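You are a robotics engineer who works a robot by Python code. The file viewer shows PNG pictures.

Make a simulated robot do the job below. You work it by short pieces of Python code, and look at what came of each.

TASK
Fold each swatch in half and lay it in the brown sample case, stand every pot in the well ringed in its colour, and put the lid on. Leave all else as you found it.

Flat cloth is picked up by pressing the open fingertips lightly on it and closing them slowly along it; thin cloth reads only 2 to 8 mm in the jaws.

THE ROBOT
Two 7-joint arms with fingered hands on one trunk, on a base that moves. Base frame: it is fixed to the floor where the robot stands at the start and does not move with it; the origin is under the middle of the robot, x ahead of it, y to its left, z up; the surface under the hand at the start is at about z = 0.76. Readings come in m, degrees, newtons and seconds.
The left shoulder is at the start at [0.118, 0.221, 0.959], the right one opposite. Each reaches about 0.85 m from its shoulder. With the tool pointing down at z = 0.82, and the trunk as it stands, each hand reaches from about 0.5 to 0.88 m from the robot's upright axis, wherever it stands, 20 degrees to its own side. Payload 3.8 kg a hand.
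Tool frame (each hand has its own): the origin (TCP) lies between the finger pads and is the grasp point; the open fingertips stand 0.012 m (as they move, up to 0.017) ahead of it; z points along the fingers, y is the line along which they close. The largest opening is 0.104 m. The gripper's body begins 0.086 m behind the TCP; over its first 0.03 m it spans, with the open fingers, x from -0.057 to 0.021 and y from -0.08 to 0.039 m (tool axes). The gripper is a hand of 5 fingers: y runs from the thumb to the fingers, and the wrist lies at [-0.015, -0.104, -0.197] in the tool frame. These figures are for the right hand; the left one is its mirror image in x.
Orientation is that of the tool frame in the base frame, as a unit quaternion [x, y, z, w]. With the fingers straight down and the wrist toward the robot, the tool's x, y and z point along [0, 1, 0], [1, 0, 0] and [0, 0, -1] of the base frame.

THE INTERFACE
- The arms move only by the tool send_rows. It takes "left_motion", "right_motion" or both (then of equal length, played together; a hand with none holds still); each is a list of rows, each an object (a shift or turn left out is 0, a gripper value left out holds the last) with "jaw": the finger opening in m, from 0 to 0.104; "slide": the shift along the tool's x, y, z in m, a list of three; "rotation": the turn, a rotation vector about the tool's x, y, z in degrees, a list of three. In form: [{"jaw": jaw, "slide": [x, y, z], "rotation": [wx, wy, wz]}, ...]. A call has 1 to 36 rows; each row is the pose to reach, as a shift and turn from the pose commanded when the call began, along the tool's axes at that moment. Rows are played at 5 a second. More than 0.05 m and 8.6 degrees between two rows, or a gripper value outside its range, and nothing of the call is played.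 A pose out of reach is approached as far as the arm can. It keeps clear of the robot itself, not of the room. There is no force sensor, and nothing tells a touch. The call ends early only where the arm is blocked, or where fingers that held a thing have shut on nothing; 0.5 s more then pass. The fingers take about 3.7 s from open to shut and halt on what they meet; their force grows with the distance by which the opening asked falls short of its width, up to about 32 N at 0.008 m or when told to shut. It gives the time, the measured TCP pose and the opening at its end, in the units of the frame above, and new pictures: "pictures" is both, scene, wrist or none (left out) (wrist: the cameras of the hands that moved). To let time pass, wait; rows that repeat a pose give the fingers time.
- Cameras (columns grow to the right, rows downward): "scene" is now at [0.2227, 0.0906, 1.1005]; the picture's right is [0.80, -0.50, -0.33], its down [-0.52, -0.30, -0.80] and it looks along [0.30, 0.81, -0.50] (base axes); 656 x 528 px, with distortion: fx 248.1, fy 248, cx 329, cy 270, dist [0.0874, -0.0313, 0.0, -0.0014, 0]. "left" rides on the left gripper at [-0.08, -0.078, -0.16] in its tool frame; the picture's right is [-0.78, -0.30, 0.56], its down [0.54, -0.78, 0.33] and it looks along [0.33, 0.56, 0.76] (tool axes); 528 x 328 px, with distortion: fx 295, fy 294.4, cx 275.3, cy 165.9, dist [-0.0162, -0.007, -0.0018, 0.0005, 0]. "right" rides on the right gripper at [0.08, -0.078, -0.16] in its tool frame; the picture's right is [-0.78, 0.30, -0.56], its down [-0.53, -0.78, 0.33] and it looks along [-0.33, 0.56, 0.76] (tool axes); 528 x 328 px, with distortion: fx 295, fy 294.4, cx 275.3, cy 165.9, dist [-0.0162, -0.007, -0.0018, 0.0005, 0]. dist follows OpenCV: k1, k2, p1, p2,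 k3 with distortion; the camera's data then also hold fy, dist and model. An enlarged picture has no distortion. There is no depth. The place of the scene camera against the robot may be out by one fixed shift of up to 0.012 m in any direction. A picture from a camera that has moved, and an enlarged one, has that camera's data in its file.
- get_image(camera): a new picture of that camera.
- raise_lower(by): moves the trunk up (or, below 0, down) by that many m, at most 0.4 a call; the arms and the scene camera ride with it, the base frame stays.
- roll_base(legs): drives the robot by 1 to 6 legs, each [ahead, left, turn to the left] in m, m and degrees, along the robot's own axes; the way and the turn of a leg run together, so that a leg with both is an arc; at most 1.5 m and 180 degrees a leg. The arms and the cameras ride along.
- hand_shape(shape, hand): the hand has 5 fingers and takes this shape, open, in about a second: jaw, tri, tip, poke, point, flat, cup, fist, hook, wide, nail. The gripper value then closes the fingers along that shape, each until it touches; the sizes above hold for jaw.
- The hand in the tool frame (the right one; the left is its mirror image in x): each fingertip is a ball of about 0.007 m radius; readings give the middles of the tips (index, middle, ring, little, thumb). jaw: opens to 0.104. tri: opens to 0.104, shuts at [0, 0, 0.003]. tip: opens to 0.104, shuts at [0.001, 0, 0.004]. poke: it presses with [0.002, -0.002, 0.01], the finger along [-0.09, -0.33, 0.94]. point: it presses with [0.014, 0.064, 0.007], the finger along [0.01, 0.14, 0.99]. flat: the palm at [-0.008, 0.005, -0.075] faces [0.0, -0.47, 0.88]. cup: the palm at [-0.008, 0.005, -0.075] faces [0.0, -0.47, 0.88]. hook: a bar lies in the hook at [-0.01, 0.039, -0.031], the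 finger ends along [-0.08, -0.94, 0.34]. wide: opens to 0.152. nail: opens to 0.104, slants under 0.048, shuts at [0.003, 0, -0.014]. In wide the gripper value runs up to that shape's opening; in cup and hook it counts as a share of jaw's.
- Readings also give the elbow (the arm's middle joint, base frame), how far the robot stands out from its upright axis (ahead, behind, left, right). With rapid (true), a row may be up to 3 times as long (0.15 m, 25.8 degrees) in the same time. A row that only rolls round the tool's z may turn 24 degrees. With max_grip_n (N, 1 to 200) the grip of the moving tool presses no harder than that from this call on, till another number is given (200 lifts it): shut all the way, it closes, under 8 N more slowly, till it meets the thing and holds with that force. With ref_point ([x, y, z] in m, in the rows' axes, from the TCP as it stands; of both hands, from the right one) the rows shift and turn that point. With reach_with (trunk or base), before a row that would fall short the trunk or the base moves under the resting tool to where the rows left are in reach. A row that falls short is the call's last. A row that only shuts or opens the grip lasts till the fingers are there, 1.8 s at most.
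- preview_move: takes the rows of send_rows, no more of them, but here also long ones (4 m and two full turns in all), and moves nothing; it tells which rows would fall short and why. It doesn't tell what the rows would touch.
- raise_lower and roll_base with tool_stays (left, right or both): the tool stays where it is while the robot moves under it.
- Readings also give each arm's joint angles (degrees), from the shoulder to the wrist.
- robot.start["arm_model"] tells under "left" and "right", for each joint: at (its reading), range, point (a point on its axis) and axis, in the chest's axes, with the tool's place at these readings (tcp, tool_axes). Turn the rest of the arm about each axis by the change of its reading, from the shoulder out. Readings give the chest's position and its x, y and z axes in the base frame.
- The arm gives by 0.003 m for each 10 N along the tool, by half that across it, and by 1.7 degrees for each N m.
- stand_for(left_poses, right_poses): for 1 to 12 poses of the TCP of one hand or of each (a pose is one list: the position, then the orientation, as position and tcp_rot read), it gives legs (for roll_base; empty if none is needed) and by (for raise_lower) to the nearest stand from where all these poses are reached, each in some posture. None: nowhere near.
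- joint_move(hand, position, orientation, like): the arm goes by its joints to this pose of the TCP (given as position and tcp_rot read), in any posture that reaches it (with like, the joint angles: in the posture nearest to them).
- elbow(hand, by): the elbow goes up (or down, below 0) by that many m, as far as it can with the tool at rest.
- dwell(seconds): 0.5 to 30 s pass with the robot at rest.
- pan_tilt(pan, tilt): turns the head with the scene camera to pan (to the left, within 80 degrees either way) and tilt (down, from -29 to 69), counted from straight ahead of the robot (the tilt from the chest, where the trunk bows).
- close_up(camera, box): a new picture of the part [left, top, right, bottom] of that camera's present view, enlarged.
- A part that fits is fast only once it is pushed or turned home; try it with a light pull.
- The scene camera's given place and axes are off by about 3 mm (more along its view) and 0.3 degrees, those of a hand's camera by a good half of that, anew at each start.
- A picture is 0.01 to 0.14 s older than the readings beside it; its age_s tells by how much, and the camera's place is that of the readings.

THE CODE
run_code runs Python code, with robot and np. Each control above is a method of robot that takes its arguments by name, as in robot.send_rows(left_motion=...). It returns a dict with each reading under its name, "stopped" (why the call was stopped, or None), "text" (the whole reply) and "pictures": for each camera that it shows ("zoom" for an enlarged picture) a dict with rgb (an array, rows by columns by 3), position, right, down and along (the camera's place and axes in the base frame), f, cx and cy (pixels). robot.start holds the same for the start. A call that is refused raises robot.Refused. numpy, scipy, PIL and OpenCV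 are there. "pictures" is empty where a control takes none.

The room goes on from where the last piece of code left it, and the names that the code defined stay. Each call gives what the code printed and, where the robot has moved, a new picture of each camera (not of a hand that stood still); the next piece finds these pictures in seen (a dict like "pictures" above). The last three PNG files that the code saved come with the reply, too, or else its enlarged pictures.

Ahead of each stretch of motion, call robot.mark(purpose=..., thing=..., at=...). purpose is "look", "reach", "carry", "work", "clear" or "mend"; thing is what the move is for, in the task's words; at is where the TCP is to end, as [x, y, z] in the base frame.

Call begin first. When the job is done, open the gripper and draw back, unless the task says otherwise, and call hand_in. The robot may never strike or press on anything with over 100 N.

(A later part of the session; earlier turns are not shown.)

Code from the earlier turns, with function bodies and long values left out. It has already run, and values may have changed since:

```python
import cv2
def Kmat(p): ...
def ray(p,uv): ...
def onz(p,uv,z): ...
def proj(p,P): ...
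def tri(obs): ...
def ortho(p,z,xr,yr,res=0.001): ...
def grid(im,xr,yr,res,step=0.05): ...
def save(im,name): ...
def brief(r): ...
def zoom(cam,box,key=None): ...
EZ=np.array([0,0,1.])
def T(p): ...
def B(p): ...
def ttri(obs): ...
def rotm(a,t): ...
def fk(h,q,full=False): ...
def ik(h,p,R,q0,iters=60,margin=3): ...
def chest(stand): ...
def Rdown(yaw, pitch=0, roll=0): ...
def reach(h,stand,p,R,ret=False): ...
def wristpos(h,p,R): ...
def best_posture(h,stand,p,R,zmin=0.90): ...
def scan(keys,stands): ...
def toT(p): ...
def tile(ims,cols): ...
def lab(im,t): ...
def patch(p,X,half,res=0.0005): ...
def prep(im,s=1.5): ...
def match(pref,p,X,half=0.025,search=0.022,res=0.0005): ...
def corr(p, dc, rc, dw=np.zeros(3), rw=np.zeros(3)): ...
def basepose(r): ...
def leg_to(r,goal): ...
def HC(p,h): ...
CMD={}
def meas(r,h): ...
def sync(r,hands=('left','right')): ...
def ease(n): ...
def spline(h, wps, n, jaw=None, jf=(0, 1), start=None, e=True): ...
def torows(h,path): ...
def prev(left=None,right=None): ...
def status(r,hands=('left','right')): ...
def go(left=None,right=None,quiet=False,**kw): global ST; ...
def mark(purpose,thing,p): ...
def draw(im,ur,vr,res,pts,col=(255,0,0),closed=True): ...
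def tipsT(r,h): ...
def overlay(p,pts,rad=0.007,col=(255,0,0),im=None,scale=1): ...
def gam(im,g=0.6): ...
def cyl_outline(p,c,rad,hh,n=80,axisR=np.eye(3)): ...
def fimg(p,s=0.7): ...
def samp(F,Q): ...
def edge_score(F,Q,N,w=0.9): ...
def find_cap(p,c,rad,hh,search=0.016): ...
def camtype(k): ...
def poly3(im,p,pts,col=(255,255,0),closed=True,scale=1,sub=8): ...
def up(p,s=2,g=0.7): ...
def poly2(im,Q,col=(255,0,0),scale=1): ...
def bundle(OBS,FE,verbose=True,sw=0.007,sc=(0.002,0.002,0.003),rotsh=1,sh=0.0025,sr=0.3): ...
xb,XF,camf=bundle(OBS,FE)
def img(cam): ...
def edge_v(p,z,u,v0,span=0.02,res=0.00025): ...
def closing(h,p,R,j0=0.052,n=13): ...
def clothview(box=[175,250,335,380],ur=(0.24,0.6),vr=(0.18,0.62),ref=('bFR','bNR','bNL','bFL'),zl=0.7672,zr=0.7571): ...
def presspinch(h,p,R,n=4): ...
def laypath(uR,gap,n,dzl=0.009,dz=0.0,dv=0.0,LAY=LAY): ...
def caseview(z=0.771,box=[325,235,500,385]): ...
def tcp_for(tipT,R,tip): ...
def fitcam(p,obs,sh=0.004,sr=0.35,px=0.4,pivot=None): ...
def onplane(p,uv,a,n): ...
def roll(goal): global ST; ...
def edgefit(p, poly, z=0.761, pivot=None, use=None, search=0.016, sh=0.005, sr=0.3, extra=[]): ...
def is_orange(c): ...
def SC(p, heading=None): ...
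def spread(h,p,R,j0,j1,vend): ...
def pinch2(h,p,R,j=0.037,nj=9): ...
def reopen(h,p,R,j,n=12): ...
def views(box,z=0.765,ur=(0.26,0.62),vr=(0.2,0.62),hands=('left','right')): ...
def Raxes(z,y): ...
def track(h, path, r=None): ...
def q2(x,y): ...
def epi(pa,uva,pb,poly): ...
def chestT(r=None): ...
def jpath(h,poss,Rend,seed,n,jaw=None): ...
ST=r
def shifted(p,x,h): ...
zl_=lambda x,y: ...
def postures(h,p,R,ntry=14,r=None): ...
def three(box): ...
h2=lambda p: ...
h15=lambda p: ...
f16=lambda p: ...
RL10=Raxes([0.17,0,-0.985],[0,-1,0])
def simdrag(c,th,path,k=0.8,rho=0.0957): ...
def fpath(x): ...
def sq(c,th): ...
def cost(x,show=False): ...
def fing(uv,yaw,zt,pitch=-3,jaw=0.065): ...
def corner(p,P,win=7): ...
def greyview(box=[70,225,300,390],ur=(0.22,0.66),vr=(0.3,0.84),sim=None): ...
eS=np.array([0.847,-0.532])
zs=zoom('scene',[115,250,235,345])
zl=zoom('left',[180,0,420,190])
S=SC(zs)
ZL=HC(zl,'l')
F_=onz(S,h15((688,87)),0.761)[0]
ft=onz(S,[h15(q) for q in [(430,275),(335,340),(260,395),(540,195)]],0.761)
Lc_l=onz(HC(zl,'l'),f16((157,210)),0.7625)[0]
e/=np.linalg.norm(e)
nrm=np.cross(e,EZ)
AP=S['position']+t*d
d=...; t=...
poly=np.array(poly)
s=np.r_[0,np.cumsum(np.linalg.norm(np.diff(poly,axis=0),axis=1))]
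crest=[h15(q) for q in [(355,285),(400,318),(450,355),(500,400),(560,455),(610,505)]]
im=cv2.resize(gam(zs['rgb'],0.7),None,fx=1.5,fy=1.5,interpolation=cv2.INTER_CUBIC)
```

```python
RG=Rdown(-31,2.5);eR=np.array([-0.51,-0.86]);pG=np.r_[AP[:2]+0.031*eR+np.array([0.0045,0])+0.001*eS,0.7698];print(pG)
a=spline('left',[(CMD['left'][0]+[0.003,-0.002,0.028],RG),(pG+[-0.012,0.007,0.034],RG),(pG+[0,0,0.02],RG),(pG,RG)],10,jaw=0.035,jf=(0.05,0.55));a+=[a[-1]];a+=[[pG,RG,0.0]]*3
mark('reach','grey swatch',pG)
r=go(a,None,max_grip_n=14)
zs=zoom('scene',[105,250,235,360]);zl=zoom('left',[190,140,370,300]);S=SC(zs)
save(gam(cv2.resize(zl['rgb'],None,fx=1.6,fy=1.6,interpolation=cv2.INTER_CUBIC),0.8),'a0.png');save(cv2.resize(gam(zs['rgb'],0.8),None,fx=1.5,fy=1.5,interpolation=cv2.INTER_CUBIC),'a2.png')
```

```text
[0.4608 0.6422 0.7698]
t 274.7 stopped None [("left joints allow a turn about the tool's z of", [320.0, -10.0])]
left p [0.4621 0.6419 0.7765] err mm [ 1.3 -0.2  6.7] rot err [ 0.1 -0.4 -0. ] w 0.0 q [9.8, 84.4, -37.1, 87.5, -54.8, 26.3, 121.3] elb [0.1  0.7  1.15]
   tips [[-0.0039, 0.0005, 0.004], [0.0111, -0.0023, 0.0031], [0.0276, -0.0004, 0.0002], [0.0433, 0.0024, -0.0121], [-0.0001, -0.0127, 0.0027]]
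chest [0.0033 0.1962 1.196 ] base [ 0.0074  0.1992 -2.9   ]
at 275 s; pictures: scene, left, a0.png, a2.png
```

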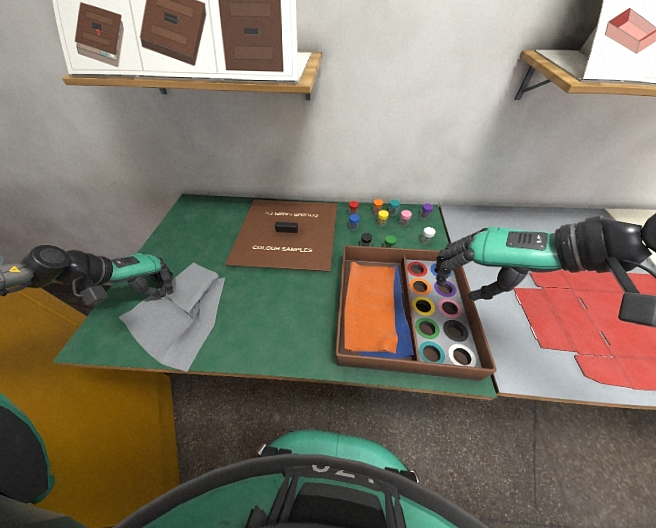

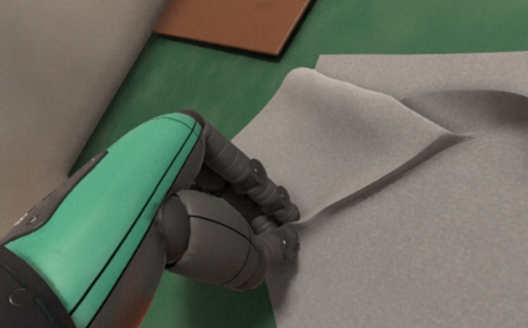

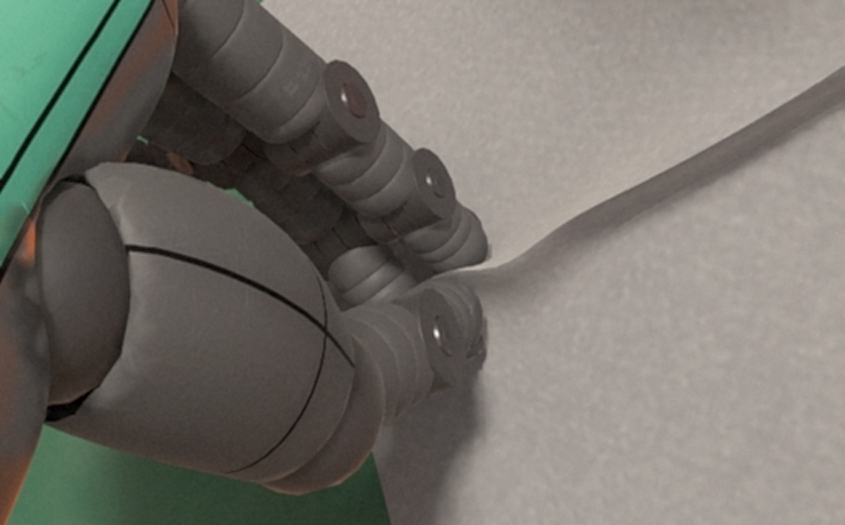

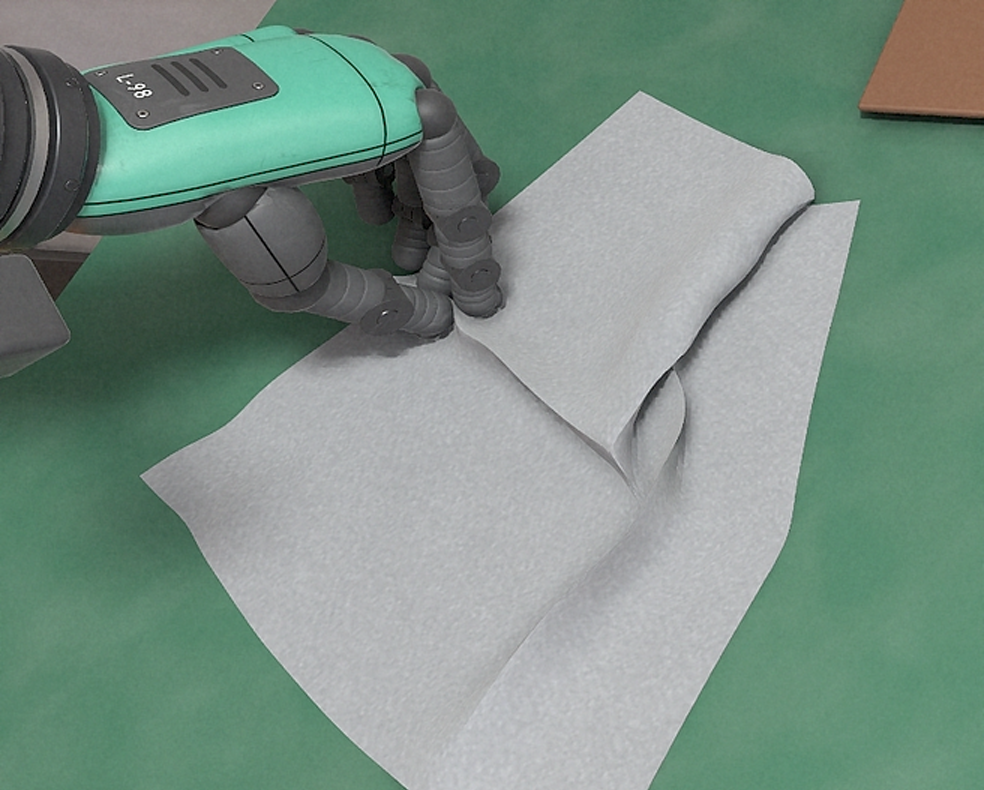

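```python
F_,Lc_=onz(S,[h15((640,92)),h15((140,476))],0.761);tp=tipsT(ST,'left');pc=(tp[4]+(tp[0]+tp[1])/2)/2-[0.0045,0,0]
print(F_,Lc_,(F_-pc)[:2]@eS,(Lc_-pc)[:2]@eS)
a=[[pG+[0,0,dz],RG,0.0] for dz in (0.003,0.006,0.009,0.014,0.022,0.033,0.045)]
mark('carry','grey swatch',a[-1][0])
r=go(a,None)
zs=zoom('scene',[105,240,235,360]);zl=zoom('left',[190,140,370,300]);S=SC(zs)
save(gam(cv2.resize(zl['rgb'],None,fx=1.6,fy=1.6,interpolation=cv2.INTER_CUBIC),0.8),'a0.png');save(cv2.resize(gam(zs['rgb'],0.8),None,fx=1.5,fy=1.5,interpolation=cv2.INTER_CUBIC),'a2.png')
```

```text
[0.5605 0.6256 0.761 ] [0.3805 0.7257 0.761 ] 0.10248944654310276 -0.1032066675677053
t 276.9 stopped None [("left joints allow a turn about the tool's z of", [320.0, -10.0])]
left p [0.46   0.6422 0.8163] err mm [-0.7  0.1  1.5] rot err [ 0.1 -0.  -0. ] w 0.0 q [9.3, 92.2, -36.8, 92.9, -49.5, 25.9, 122.3] elb [0.09 0.71 1.19]
   tips [[-0.0073, 0.0008, 0.0039], [0.0106, -0.0017, 0.0034], [0.0276, -0.0004, 0.0002], [0.0433, 0.0024, -0.0121], [-0.001, -0.0103, 0.0028]]
chest [0.0042 0.1971 1.1958] base [ 0.0074  0.1992 -2.9   ]
at 277 s; pictures: scene, left, a0.png, a2.png
```

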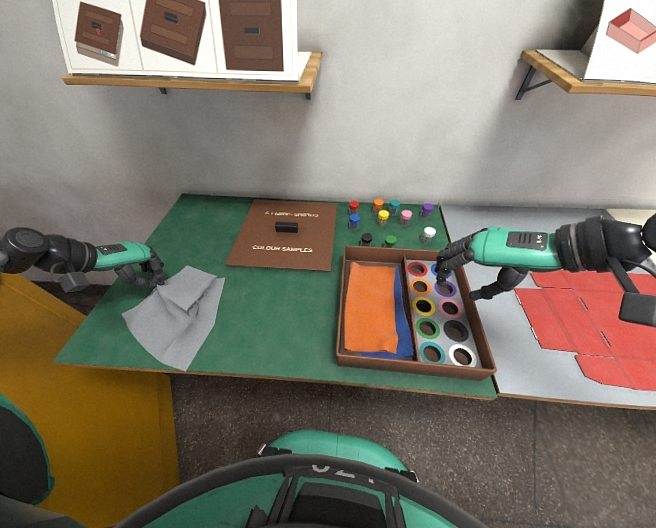

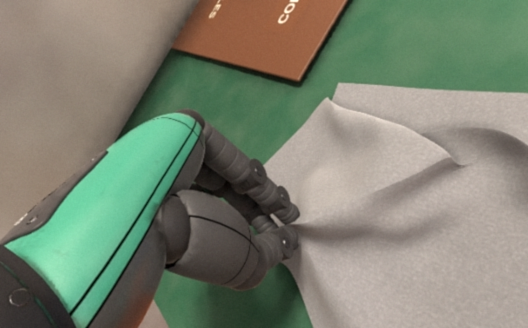

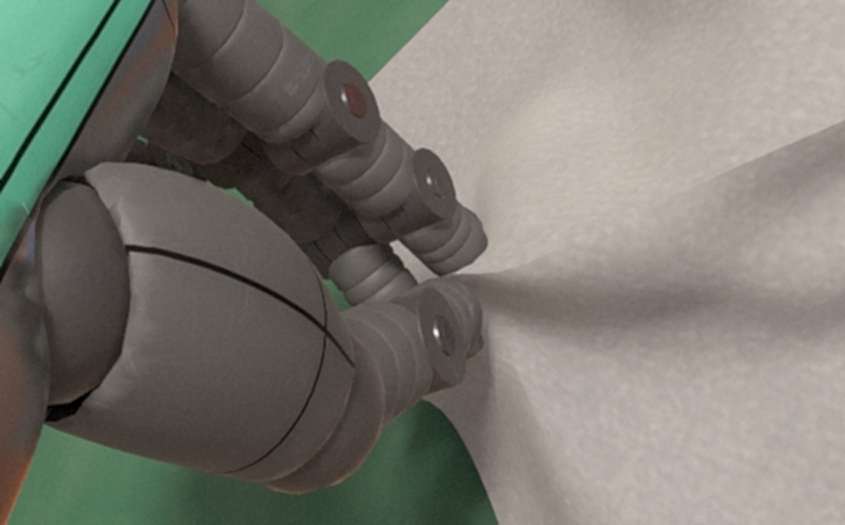

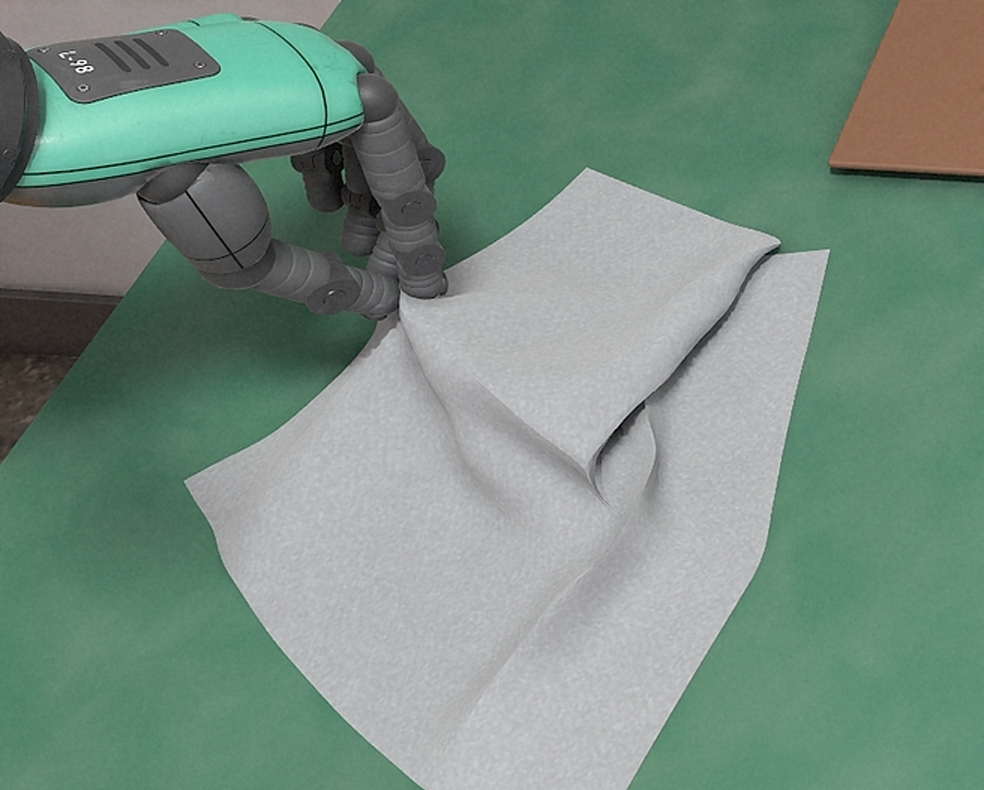

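```python
RH3=Raxes([0.55,0,-0.83],[0,-1,0]);pH3=np.array([0.57,0.37,1.10]);n=22
pl=spline('left',[([0.46,0.62,0.90],Rdown(-35,2)),([0.48,0.56,1.0],Raxes([0.15,0.1,-0.98],[0.6,-0.8,0])),([0.53,0.45,1.075],Raxes([0.4,0.05,-0.9],[0.2,-1,0])),(pH3,RH3)],n)
RQ=Raxes([0.85,0.05,-0.52],[0,1,0]);pQ=np.array([0.43,0.19,0.96])
pr=spline('right',[(pQ,RQ)],n,jaw=0.08)
prev(pl,pr);track('left',pl);track('right',pr)
```

```text
every row is in reach
left fingertips at the last pose, as now bent (base frame): [[0.482, 0.473, 1.093], [0.496, 0.478, 1.103], [0.508, 0.479, 1.116], [0.514, 0.478, 1.134], [0.484, 0.486, 1.099]]
right fingertips at the last pose, as now bent (base frame): [[0.378, 0.297, 0.953], [0.387, 0.299, 0.968], [0.392, 0.301, 0.983], [0.39, 0.301, 1.003], [0.393, 0.245, 0.957]]
   left 3 [ 12. 101. -36.  99. -46.  29. 124.] elb [0.09 0.7  1.23] wr [0.38 0.7  1.07] 0.0
   left 7 [ 15. 109. -29. 107. -48.  35. 125.] elb [0.08 0.7  1.28] wr [0.39 0.66 1.15] 0.0001
   left 11 [  7. 107.  -7. 110. -54.  43. 123.] elb [0.1  0.69 1.27] wr [0.41 0.61 1.22] 0.0002
   left 15 [-16. 112.  20. 108. -47.  42. 110.] elb [0.14 0.68 1.29] wr [0.44 0.55 1.26] 0.0
   left 19 [-27. 121.  32. 105. -41.  36. 101.] elb [0.18 0.65 1.32] wr [0.46 0.5  1.27] 0.0
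   left 21 [-31. 125.  36. 104. -39.  35.  99.] elb [0.19 0.64 1.32] wr [0.47 0.47 1.27] 0.0
   right 3 [ 85.  82. -92. 130.  99. -36. -35.] elb [ 0.09 -0.31  1.18] wr [ 0.33 -0.1   1.13] 0.0001
   right 7 [ 85.  77. -93. 135.  77. -31. -23.] elb [ 0.11 -0.31  1.17] wr [ 0.32 -0.06  1.12] 0.0001
   right 11 [ 81.  70. -93. 138.  47. -32.  -7.] elb [ 0.14 -0.3   1.16] wr [ 0.3  -0.01  1.11] 0.0001
   right 15 [ 75.  61. -91. 139.  24. -37.  -1.] elb [ 0.18 -0.27  1.13] wr [0.28 0.04 1.09] 0.0
   right 19 [ 71.  54. -91. 137.  10. -41.  -1.] elb [ 0.2  -0.25  1.11] wr [0.28 0.07 1.08] 0.0
   right 21 [ 70.  51. -92. 136.   6. -42.  -1.] elb [ 0.21 -0.25  1.1 ] wr [0.27 0.08 1.07] 0.0002
at 277 s; pictures: scene
```

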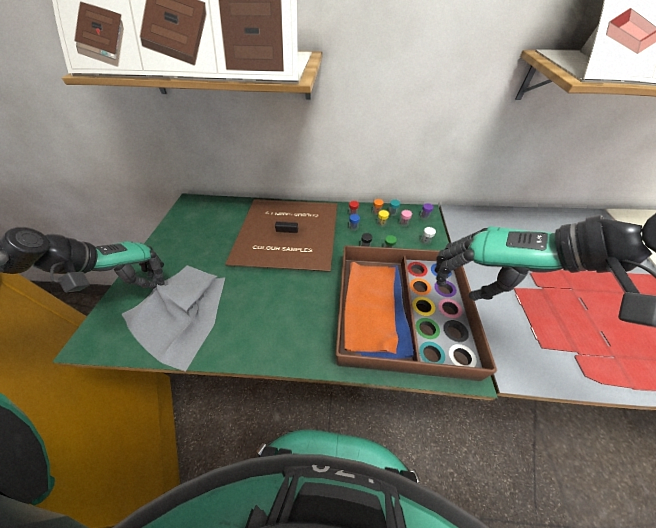

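```python
for wp in ([([0.485,0.58,0.87],Rdown(-45,2)),([0.52,0.49,0.95],Raxes([0.2,0.0,-0.98],[0.4,-0.9,0])),([0.555,0.41,1.04],Raxes([0.4,0.0,-0.9],[0.1,-1,0])),(pH3,RH3)],
           [([0.50,0.59,0.88],Rdown(-50,2)),([0.535,0.50,0.97],Raxes([0.1,0.0,-0.98],[0.2,-0.9,0])),([0.56,0.41,1.05],Raxes([0.3,0.0,-0.9],[0.0,-1,0])),(pH3,RH3)]):
    pl=spline('left',wp,n);track('left',pl)
    l2=spline('left',[([0.55,0.25,1.0],RL10),([0.53,0.07,0.81],RL10)],20,start=pl[-1]);track('left',pl+l2);print()
```

```text
left 3 [ 14.  88. -31.  95. -61.  37. 128.] elb [0.1  0.71 1.17] wr [0.4  0.68 1.04] 0.0001
   left 7 [ 22.  81. -27.  99. -72.  49. 129.] elb [0.11 0.7  1.15] wr [0.43 0.64 1.09] 0.0001
   left 11 [ 35.  72. -27. 102. -81.  61. 125.] elb [0.14 0.68 1.11] wr [0.46 0.58 1.15] 0.0
   left 15 [ 50.  61. -30. 102. -87.  71. 121.] elb [0.19 0.66 1.1 ] wr [0.48 0.53 1.21] 0.0
   left 19 [ 58.  55. -32. 103. -92.  74. 120.] elb [0.23 0.64 1.1 ] wr [0.48 0.49 1.26] 0.0003
   left 21 [ 61.  53. -33. 104. -93.  74. 119.] elb [0.24 0.63 1.11] wr [0.47 0.47 1.27] 0.0002
   left 3 [ 14.  88. -31.  95. -61.  37. 128.] elb [0.1  0.71 1.17] wr [0.4  0.68 1.04] 0.0001
   left 7 [ 22.  81. -27.  99. -72.  49. 129.] elb [0.11 0.7  1.15] wr [0.43 0.64 1.09] 0.0001
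   left 11 [ 35.  72. -27. 102. -81.  61. 125.] elb [0.14 0.68 1.11] wr [0.46 0.58 1.15] 0.0
   left 15 [ 50.  61. -30. 102. -87.  71. 121.] elb [0.19 0.66 1.1 ] wr [0.48 0.53 1.21] 0.0
   left 19 [ 58.  55. -32. 103. -92.  74. 120.] elb [0.23 0.64 1.1 ] wr [0.48 0.49 1.26] 0.0003
   left 23 [ 62.  50. -35. 103. -95.  76. 123.] elb [0.25 0.62 1.1 ] wr [0.48 0.45 1.26] 0.0
   left 27 [ 64.  40. -42.  97. -97.  79. 130.] elb [0.28 0.58 1.09] wr [0.51 0.39 1.23] 0.0
   left 31 [  63.   30.  -50.   90. -101.   76.  135.] elb [0.29 0.53 1.07] wr [0.53 0.32 1.16] 0.0
   left 35 [  59.   21.  -56.   83. -110.   67.  136.] elb [0.3  0.48 1.04] wr [0.52 0.24 1.09] 0.0
   left 39 [  57.   12.  -61.   72. -114.   60.  135.] elb [0.29 0.44 1.02] wr [0.51 0.19 1.03] 0.0
   left 41 [  56.    8.  -62.   68. -115.   58.  133.] elb [0.29 0.42 1.02] wr [0.51 0.17 1.01] 0.0

   left 3 [ 16.  85. -31.  91. -62.  42. 125.] elb [0.1  0.7  1.16] wr [0.41 0.7  1.05] 0.0001
   left 7 [ 31.  74. -29.  89. -73.  63. 122.] elb [0.13 0.69 1.12] wr [0.46 0.66 1.1 ] 0.0001
   left 11 [ 48.  63. -32.  87. -80.  80. 117.] elb [0.19 0.66 1.1 ] wr [0.51 0.61 1.16] 0.0
   left 15 [ 59.  55. -34.  93. -85.  83. 117.] elb [0.23 0.64 1.1 ] wr [0.51 0.53 1.23] 0.0
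   left 19 [ 61.  53. -33. 101. -91.  77. 119.] elb [0.24 0.63 1.11] wr [0.49 0.48 1.27] 0.0
   left 21 [ 61.  53. -33. 104. -93.  74. 119.] elb [0.24 0.63 1.11] wr [0.47 0.47 1.27] 0.0002
   left 3 [ 16.  85. -31.  91. -62.  42. 125.] elb [0.1  0.7  1.16] wr [0.41 0.7  1.05] 0.0001
   left 7 [ 31.  74. -29.  89. -73.  63. 122.] elb [0.13 0.69 1.12] wr [0.46 0.66 1.1 ] 0.0001
   left 11 [ 48.  63. -32.  87. -80.  80. 117.] elb [0.19 0.66 1.1 ] wr [0.51 0.61 1.16] 0.0
   left 15 [ 59.  55. -34.  93. -85.  83. 117.] elb [0.23 0.64 1.1 ] wr [0.51 0.53 1.23] 0.0
   left 19 [ 61.  53. -33. 101. -91.  77. 119.] elb [0.24 0.63 1.11] wr [0.49 0.48 1.27] 0.0
   left 23 [ 62.  50. -35. 103. -95.  76. 123.] elb [0.25 0.62 1.1 ] wr [0.48 0.45 1.26] 0.0
   left 27 [ 64.  40. -43.  97. -97.  79. 130.] elb [0.28 0.58 1.09] wr [0.51 0.39 1.23] 0.0
   left 31 [  63.   30.  -50.   90. -101.   76.  135.] elb [0.29 0.53 1.07] wr [0.53 0.32 1.16] 0.0
   left 35 [  59.   21.  -56.   83. -110.   67.  136.] elb [0.3  0.48 1.04] wr [0.52 0.24 1.09] 0.0
   left 39 [  57.   12.  -61.   72. -114.   60.  135.] elb [0.29 0.44 1.02] wr [0.51 0.19 1.03] 0.0
   left 41 [  56.    8.  -62.   68. -115.   58.  133.] elb [0.29 0.42 1.02] wr [0.51 0.17 1.01] 0.0
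at 277 s; pictures: none, as the robot has not moved
```

```python
pl=spline('left',[([0.48,0.585,0.875],Rdown(-45,2)),([0.515,0.495,0.96],Raxes([0.2,0.0,-0.98],[0.4,-0.9,0])),([0.55,0.41,1.045],Raxes([0.4,0.0,-0.9],[0.1,-1,0])),(pH3,RH3)],n)
mark('carry','grey swatch',pH3)
r=go(pl,pr)
S,L,Rr=three([190,110,370,300])
```

```text
t 281.9 stopped None [("left joints allow a turn about the tool's z of", [320.0, -70.0]), ("right joints allow a turn about the tool's z of", [170.0, -240.0])]
left p [0.5698 0.3697 1.1003] err mm [-0.2 -0.3  0.3] rot err [-0.  -0.1 -0.3] w 0.0 q [61.7, 53.7, -33.3, 103.9, -93.0, 73.9, 119.2] elb [0.23 0.63 1.11]
   tips [[-0.0061, 0.0004, 0.0032], [0.0106, -0.0017, 0.0034], [0.0276, -0.0004, 0.0002], [0.0433, 0.0024, -0.0121], [0.0012, -0.011, 0.0019]]
right p [0.4302 0.1897 0.9591] err mm [ 0.2 -0.3 -0.9] rot err [ 0.   0.  -0.1] w 0.082 q [72.1, 51.4, -93.6, 136.2, 5.0, -42.4, 0.4] elb [ 0.21 -0.24  1.11]
   tips [[0.0059, 0.047, 0.0032], [-0.0118, 0.0467, 0.0037], [-0.0276, 0.047, 0.0006], [-0.0422, 0.046, -0.0145], [-0.001, -0.0478, 0.0035]]
chest [0.0043 0.1972 1.1963] base [ 0.0074  0.1992 -2.9   ]
at 282 s; pictures: scene, right, left, o1.png
```

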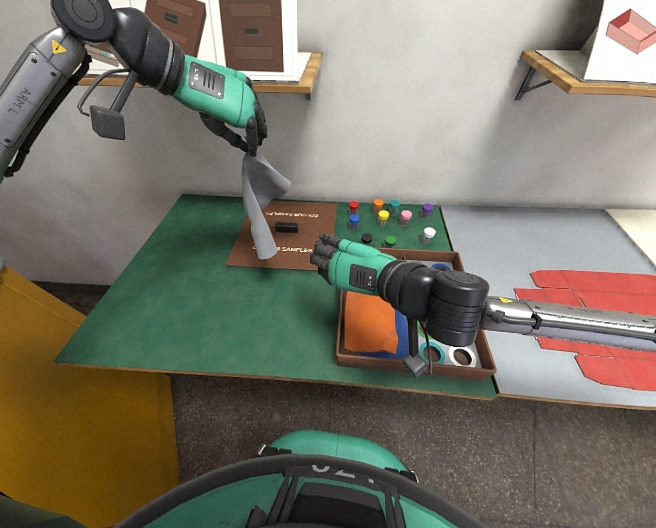

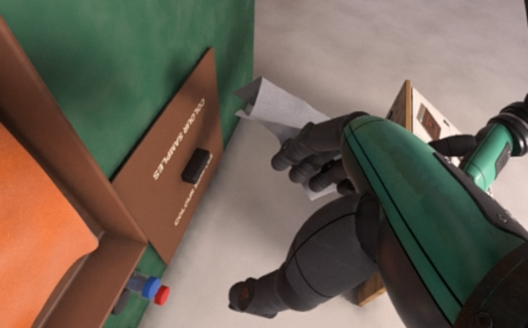

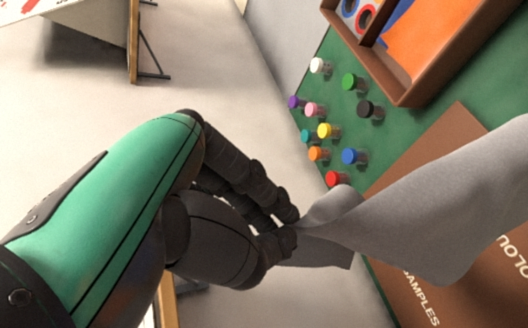

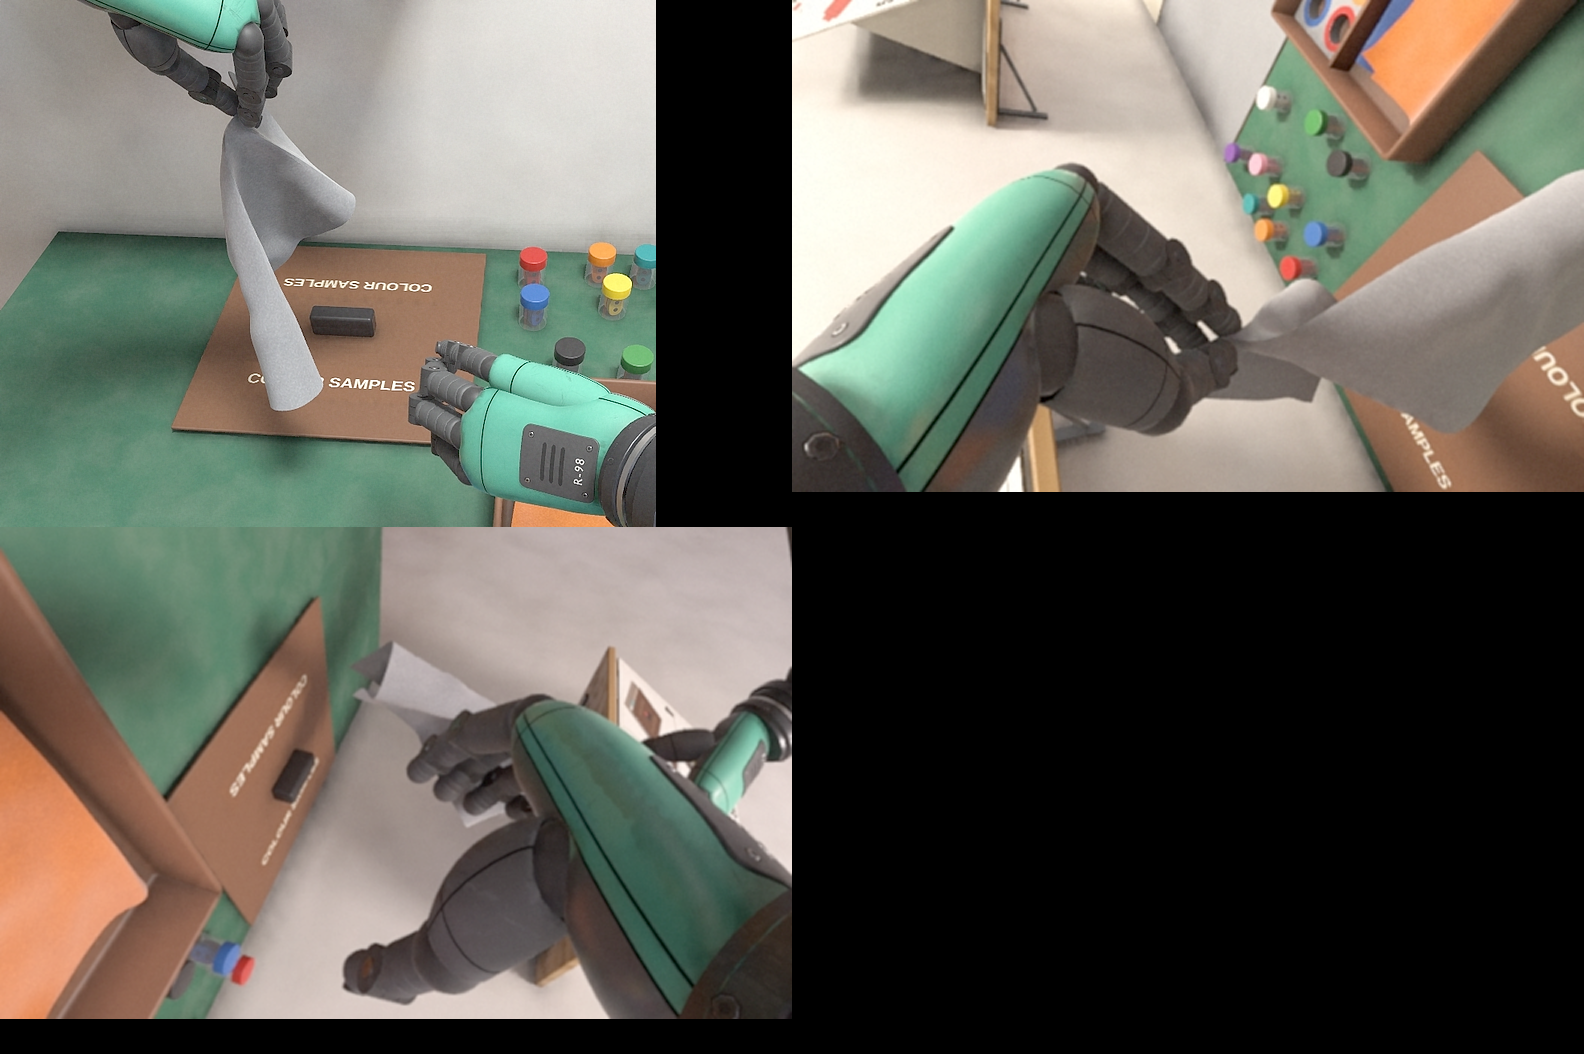

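```python
zs=zoom('scene',[220,145,310,270]);zr=zoom('right',[215,60,345,160]);zl=zoom('left',[280,100,528,300])
S=SC(zs);ZR=HC(zr,'r');ZL=HC(zl,'l')
save(cv2.resize(gam(zs['rgb'],0.9),None,fx=1.5,fy=1.5,interpolation=cv2.INTER_CUBIC),'a0.png');save(cv2.resize(gam(zr['rgb'],0.9),None,fx=2,fy=2,interpolation=cv2.INTER_CUBIC),'a1.png');save(cv2.resize(gam(zl['rgb'],1.0),None,fx=2,fy=2,interpolation=cv2.INTER_CUBIC),'a2.png')
```

```text
at 283 s; pictures: a0.png, a1.png, a2.png
```

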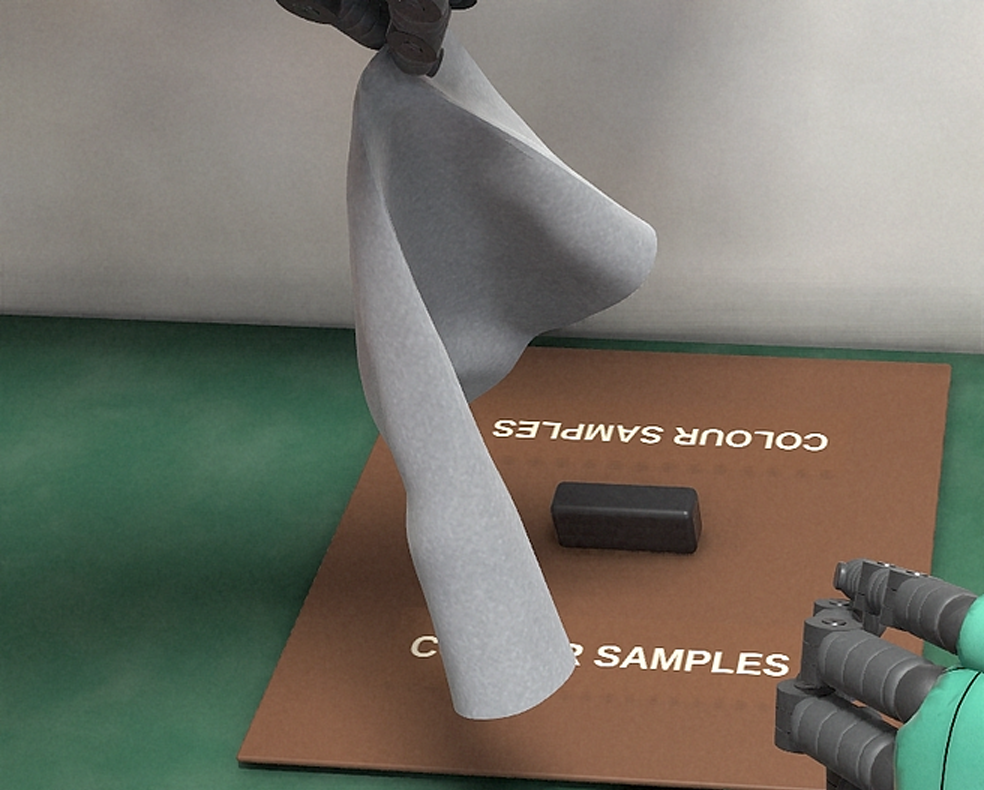

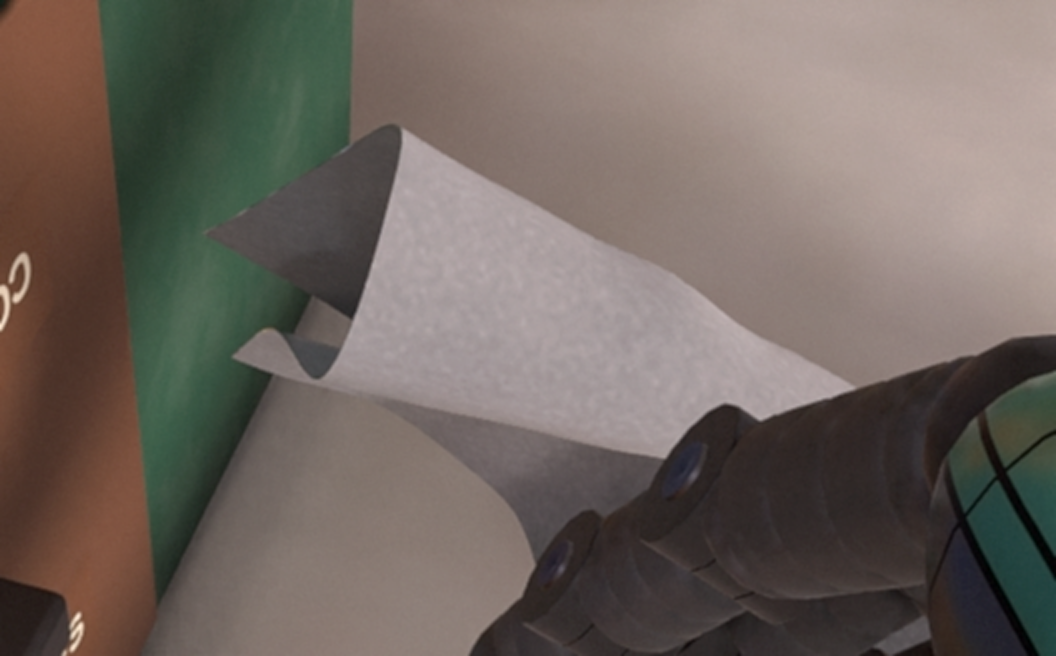

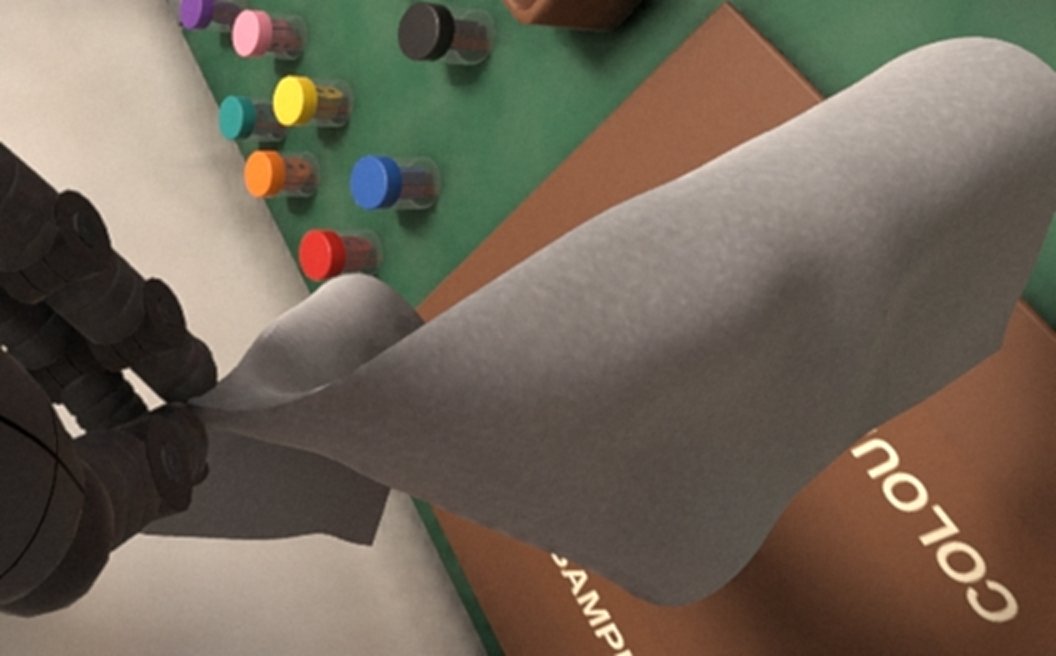

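```python
pL=CMD['left'][0]
P1,e=tri([(ZR,h2((205,233))),(ZL,h2((1000,348)))]);print('P1',P1,e,np.linalg.norm(P1-pL))
edgeR=[h2(q) for q in [(205,233),(280,185),(350,145),(385,126),(400,128),(401,150),(390,205),(370,275),(352,322),(335,365),(320,378)]]
front=edgeR[3:]
for q in [(457,712),(475,718),(500,718),(525,711),(550,697),(568,680),(577,660)]:
    X,e=epi(S,h15(q),ZR,front);print('S',q,X.round(3),np.round(e,4),np.linalg.norm(X-pL).round(3),(proj(ZR,X)*2).round(0),(proj(ZL,X)*2).round(0))
for q in [(1020,300),(1055,215)]:
    X,e=epi(ZL,h2(q),ZR,edgeR[:4]);print('L',q,X.round(3),np.round(e,4),np.linalg.norm(X-pL).round(3),np.linalg.norm(X-P1).round(3),(proj(ZR,X)*2).round(0),(proj(S,X)*1.5).round(0))
for q in [(1055,75),(1020,47),(975,37),(935,42),(900,57)]:
    X,e=epi(ZL,h2(q),ZR,front);print('L',q,X.round(3),np.round(e,4),np.linalg.norm(X-pL).round(3),np.linalg.norm(X-P1).round(3),(proj(ZR,X)*2).round(0),(proj(S,X)*1.5).round(0))
```

```text
P1 [0.5391 0.4036 0.8495] [0.0083, 0.0083] 0.2545823949199064
S (457, 712) [0.48  0.382 0.896] [0. 0.] 0.223 [[399. 159.]] [[1128.  140.]]
S (475, 718) [0.476 0.374 0.898] [0. 0.] 0.223 [[396. 170.]] [[1112.  103.]]
S (500, 718) [0.475 0.365 0.9  ] [0. 0.] 0.221 [[390. 201.]] [[1077.   70.]]
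S (525, 711) [0.479 0.357 0.9  ] [0. 0.] 0.22 [[378. 246.]] [[1031.   58.]]
S (550, 697) [0.487 0.35  0.899] [0. 0.] 0.218 [[358. 303.]] [[978.  64.]]
S (568, 680) [0.498 0.346 0.896] [0. 0.] 0.217 [[337. 358.]] [[932.  86.]]
S (577, 660) [0.507 0.347 0.894] [0.0023 0.0023] 0.217 [[323. 390.]] [[906. 116.]]
L (1020, 300) [0.528 0.395 0.853] [0.0058 0.0058] 0.252 0.015 [[209. 261.]] [[481. 691.]]
L (1055, 215) [0.509 0.38  0.858] [0.0018 0.0018] 0.249 0.039 [[206. 242.]] [[504. 720.]]
L (1055, 75) [0.479 0.362 0.9  ] [0. 0.] 0.22 0.089 [[384. 223.]] [[508. 712.]]
L (1020, 47) [0.478 0.353 0.901] [0. 0.] 0.22 0.094 [[375. 257.]] [[534. 711.]]
L (975, 37) [0.483 0.345 0.9  ] [0. 0.] 0.219 0.096 [[357. 307.]] [[561. 704.]]
L (935, 42) [0.489 0.339 0.899] [0. 0.] 0.219 0.096 [[338. 355.]] [[582. 693.]]
L (900, 57) [0.496 0.337 0.897] [0.0018 0.0018] 0.219 0.093 [[322. 388.]] [[594. 684.]]
at 283 s; pictures: none, as the robot has not moved
```

```python
COL=['red','orange','yellow','green','teal','blue','purple','pink','black','white']
zl2=zoom('left',[275,40,400,195]);Z=HC(zl2,'l');obs=[]
for c in COL:
    q,s_=find_cap(Z,XF['c_'+c],0.0157,0.0112,0.016)
    if q is not None: obs.append((XF['c_'+c],q));print(c,(q-proj(Z,XF['c_'+c])[0]).round(1),round(s_,2))
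Zf,x=fitcam(Z,obs,sh=0.004,sr=0.6)
def apply(p,x): return corr(p,np.zeros(3),np.zeros(3),x[:3],x[3:])
ZLf=apply(ZL,x)
P1,e=tri([(ZR,h2((205,233))),(ZLf,h2((1000,348)))]);print('P1',P1,e,np.linalg.norm(P1-pL))
for q in [(1020,300),(1055,215)]:
    X,e=epi(ZLf,h2(q),ZR,edgeR[:4]);print('L',q,X.round(3),np.round(e,4),np.linalg.norm(X-pL).round(3),np.linalg.norm(X-P1).round(3),(proj(ZR,X)*2).round(0),(proj(S,X)*1.5).round(0))
for q in [(1055,75),(1020,47),(975,37),(935,42),(900,57)]:
    X,e=epi(ZLf,h2(q),ZR,front);print('L',q,X.round(3),np.round(e,4),np.linalg.norm(X-pL).round(3),np.linalg.norm(X-P1).round(3),(proj(ZR,X)*2).round(0),(proj(S,X)*1.5).round(0))
for q in [(205,233),(232,357),(272,328)]:
    d=ray(ZR,h2(q))[0]
    for t in np.arange(0.34,0.44,0.015):
        X=ZR['position']+t*d;print(q,X.round(3),np.linalg.norm(X-pL).round(3),(proj(S,X)*1.5).round(0),(proj(ZLf,X)*2).round(0))
```

```text
red [-18.4  -6.1] 7.8
orange [-17.5  -6.4] 7.3
yellow [-17.5  -6. ] 8.99
green [-17.9  -5.4] 5.51
teal [-1.9  0.3] 5.48
blue [-18.5  -6. ] 6.15
purple [13.2  9.2] 5.87
pink [-17.   -6.1] 8.73
black [-18.8  -5.4] 6.89
white [-16.6  -6.1] 8.9
  fit shift mm [-0.8  3.6 -5.4] rot [0.64 0.79 0.45] res px [ 0.3  0.7  0.3  0.1 15.9  0.2 32.8  0.6  0.3  0.4]
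P1 [0.5374 0.4092 0.8464] [0.0028, 0.0028] 0.25872781365311176
L (1020, 300) [0.526 0.4   0.85 ] [0.0004 0.0004] 0.256 0.015 [[205. 235.]] [[467. 699.]]
L (1055, 215) [0.501 0.39  0.869] [0. 0.] 0.242 0.046 [[272. 189.]] [[466. 717.]]
L (1055, 75) [0.473 0.371 0.899] [0. 0.] 0.223 0.091 [[397. 166.]] [[479. 723.]]
L (1020, 47) [0.473 0.362 0.901] [0. 0.] 0.222 0.096 [[391. 199.]] [[504. 722.]]
L (975, 37) [0.477 0.355 0.901] [0. 0.] 0.22 0.098 [[378. 246.]] [[529. 714.]]
L (935, 42) [0.483 0.349 0.9  ] [0. 0.] 0.219 0.097 [[363. 291.]] [[549. 702.]]
L (900, 57) [0.491 0.346 0.898] [0. 0.] 0.218 0.094 [[346. 335.]] [[564. 690.]]
(205, 233) [0.473 0.342 0.874] 0.248 [[574. 775.]] [[1004.   -2.]]
(205, 233) [0.482 0.353 0.869] 0.247 [[553. 760.]] [[1008.   56.]]
(205, 233) [0.492 0.364 0.865] 0.248 [[533. 746.]] [[1012.  113.]]
(205, 233) [0.502 0.374 0.861] 0.249 [[513. 732.]] [[1015.  168.]]
(205, 233) [0.511 0.385 0.856] 0.251 [[494. 719.]] [[1019.  221.]]
(205, 233) [0.521 0.395 0.852] 0.254 [[476. 706.]] [[1022.  274.]]
(205, 233) [0.531 0.406 0.847] 0.258 [[458. 693.]] [[1025.  325.]]
(232, 357) [0.488 0.331 0.882] 0.236 [[611. 728.]] [[898.  13.]]
(232, 357) [0.499 0.341 0.878] 0.235 [[591. 712.]] [[899.  68.]]
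(232, 357) [0.509 0.351 0.874] 0.235 [[572. 697.]] [[899. 121.]]
(232, 357) [0.519 0.361 0.87 ] 0.235 [[553. 682.]] [[899. 174.]]
(232, 357) [0.53  0.371 0.866] 0.237 [[535. 668.]] [[900. 224.]]
(232, 357) [0.54  0.381 0.862] 0.24 [[517. 654.]] [[900. 274.]]
(232, 357) [0.55  0.391 0.858] 0.244 [[501. 640.]] [[900. 322.]]
(272, 328) [0.485 0.336 0.888] 0.231 [[591. 725.]] [[916.  15.]]
(272, 328) [0.495 0.347 0.884] 0.23 [[571. 709.]] [[917.  72.]]
(272, 328) [0.505 0.357 0.88 ] 0.23 [[550. 693.]] [[918. 128.]]
(272, 328) [0.515 0.367 0.876] 0.23 [[531. 678.]] [[919. 182.]]
(272, 328) [0.526 0.378 0.873] 0.232 [[512. 663.]] [[920. 235.]]
(272, 328) [0.536 0.388 0.869] 0.235 [[494. 649.]] [[920. 286.]]
(272, 328) [0.546 0.398 0.865] 0.238 [[476. 635.]] [[921. 336.]]
at 283 s; pictures: 449_zoom.png
```

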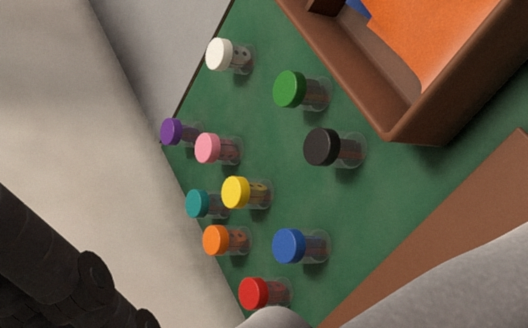

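```python
sp=np.array([0.35,0.08,0.93]);sp/=np.linalg.norm(sp)
yP=np.array([-0.9,0.44,0.0]);yP-=0.6*sp*(yP@sp)
RP=Raxes([0.30,0.74,-0.60],yP);print(RP.round(2),sp@RP)
pP=np.array([0.508,0.366,0.932])-0.003*RP[:,2];app=np.array([0.40,0.87,-0.28])
b=spline('right',[(pP-0.065*app,RP)],12,jaw=0.075);track('right',b);prev(None,b)
b2=spline('right',[(pP,RP)],4,start=b[-1]);track('right',b+b2)
for o in postures('right',pP,RP,20)[:20:3]: print(o)
```

```text
[[-0.4  -0.87  0.3 ]
 [-0.47  0.48  0.74]
 [-0.78  0.16 -0.6 ]] [-0.9105 -0.1204 -0.3955]
   right 3 [  88.   48. -104.  125.   27.  -17.  -14.] elb [ 0.24 -0.23  1.16] wr [0.34 0.07 1.07] 0.0
   right 7 [ 116.   23. -136.  101.   40.   27.  -10.] elb [ 0.29 -0.13  1.27] wr [0.44 0.08 1.07] 0.0001
   right 11 [ 112.    8. -140.   77.   32.   54.   -0.] elb [ 0.32 -0.06  1.26] wr [0.52 0.12 1.07] 0.0
every row is in reach
right fingertips at the last pose, as now bent (base frame): [[0.366, 0.41, 0.952], [0.371, 0.419, 0.965], [0.376, 0.425, 0.981], [0.377, 0.422, 1.002], [0.457, 0.384, 0.943]]
   right 3 [  88.   48. -104.  125.   27.  -17.  -14.] elb [ 0.24 -0.23  1.16] wr [0.34 0.07 1.07] 0.0
   right 7 [ 116.   23. -136.  101.   40.   27.  -10.] elb [ 0.29 -0.13  1.27] wr [0.44 0.08 1.07] 0.0001
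   right 11 [ 112.    8. -140.   77.   32.   54.   -0.] elb [ 0.32 -0.06  1.26] wr [0.52 0.12 1.07] 0.0
   right 15 [ 105.   -4. -139.   59.   33.   57.    5.] elb [ 0.32 -0.    1.22] wr [0.54 0.17 1.05] 0.0001
(30, array([ 71.,   7., -75.,  59., -51.,  62.,  41.]), array([ 0.3 , -0.05,  1.08]), array([0.54, 0.17, 1.05]))
(26, array([ 62.,   3., -59.,  59., -68.,  69.,  46.]), array([ 0.29, -0.03,  1.05]), array([0.54, 0.17, 1.05]))
(23, array([ 58.,  -0., -49.,  59., -79.,  74.,  47.]), array([ 0.28, -0.01,  1.03]), array([0.54, 0.17, 1.05]))
(17, array([ 52.,  -6., -38.,  59., -92.,  81.,  48.]), array([0.26, 0.01, 1.01]), array([0.54, 0.17, 1.05]))
(5, array([ 106.,   -5., -142.,   59.,   36.,   58.,    3.]), array([0.32, 0.  , 1.22]), array([0.54, 0.17, 1.05]))
at 283 s; pictures: scene
```

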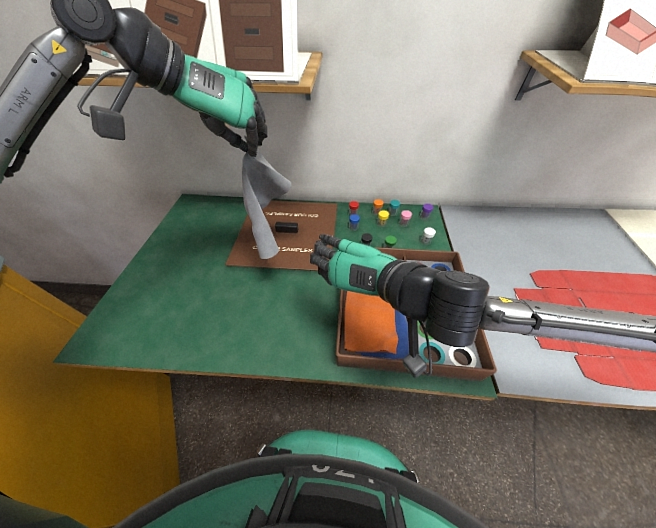

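```python
mark('reach','grey swatch',pP)
r=go(None,b)
ZR0=ZR
zs=zoom('scene',[220,170,310,275]);zr=zoom('right',[120,130,340,328])
S=SC(zs);ZR=HC(zr,'r')
im=cv2.resize(gam(zr['rgb'],0.8),None,fx=2,fy=2,interpolation=cv2.INTER_CUBIC)
for X,c in ((P1,(0,255,0)),((0.492,0.346,0.898),(255,0,0)),((0.474,0.371,0.899),(0,0,255)),(pP,(255,255,0))):
    q=proj(ZR,X)[0]*2;cv2.circle(im,(int(q[0]),int(q[1])),4,c,1)
save(cv2.resize(gam(zs['rgb'],0.9),None,fx=1.5,fy=1.5,interpolation=cv2.INTER_CUBIC),'a0.png');save(im,'a1.png')
```

```text
t 286.2 stopped None [("right joints allow a turn about the tool's z of", [90.0, -130.0])]
right p [0.4812 0.3072 0.9511] err mm [ 0.1  0.  -0.9] rot err [-0.1  0.2 -0. ] w 0.0767 q [107.8, 12.2, -131.3, 77.2, 20.3, 51.3, 6.7] elb [ 0.32 -0.08  1.24]
   tips [[0.0064, 0.0449, 0.0033], [-0.0119, 0.0448, 0.0039], [-0.0276, 0.0465, 0.0006], [-0.0422, 0.0458, -0.0138], [0.0003, -0.0447, 0.0028]]
chest [0.0045 0.1973 1.1959] base [ 0.0074  0.1992 -2.9   ]
at 287 s; pictures: scene, right, a0.png, a1.png
```

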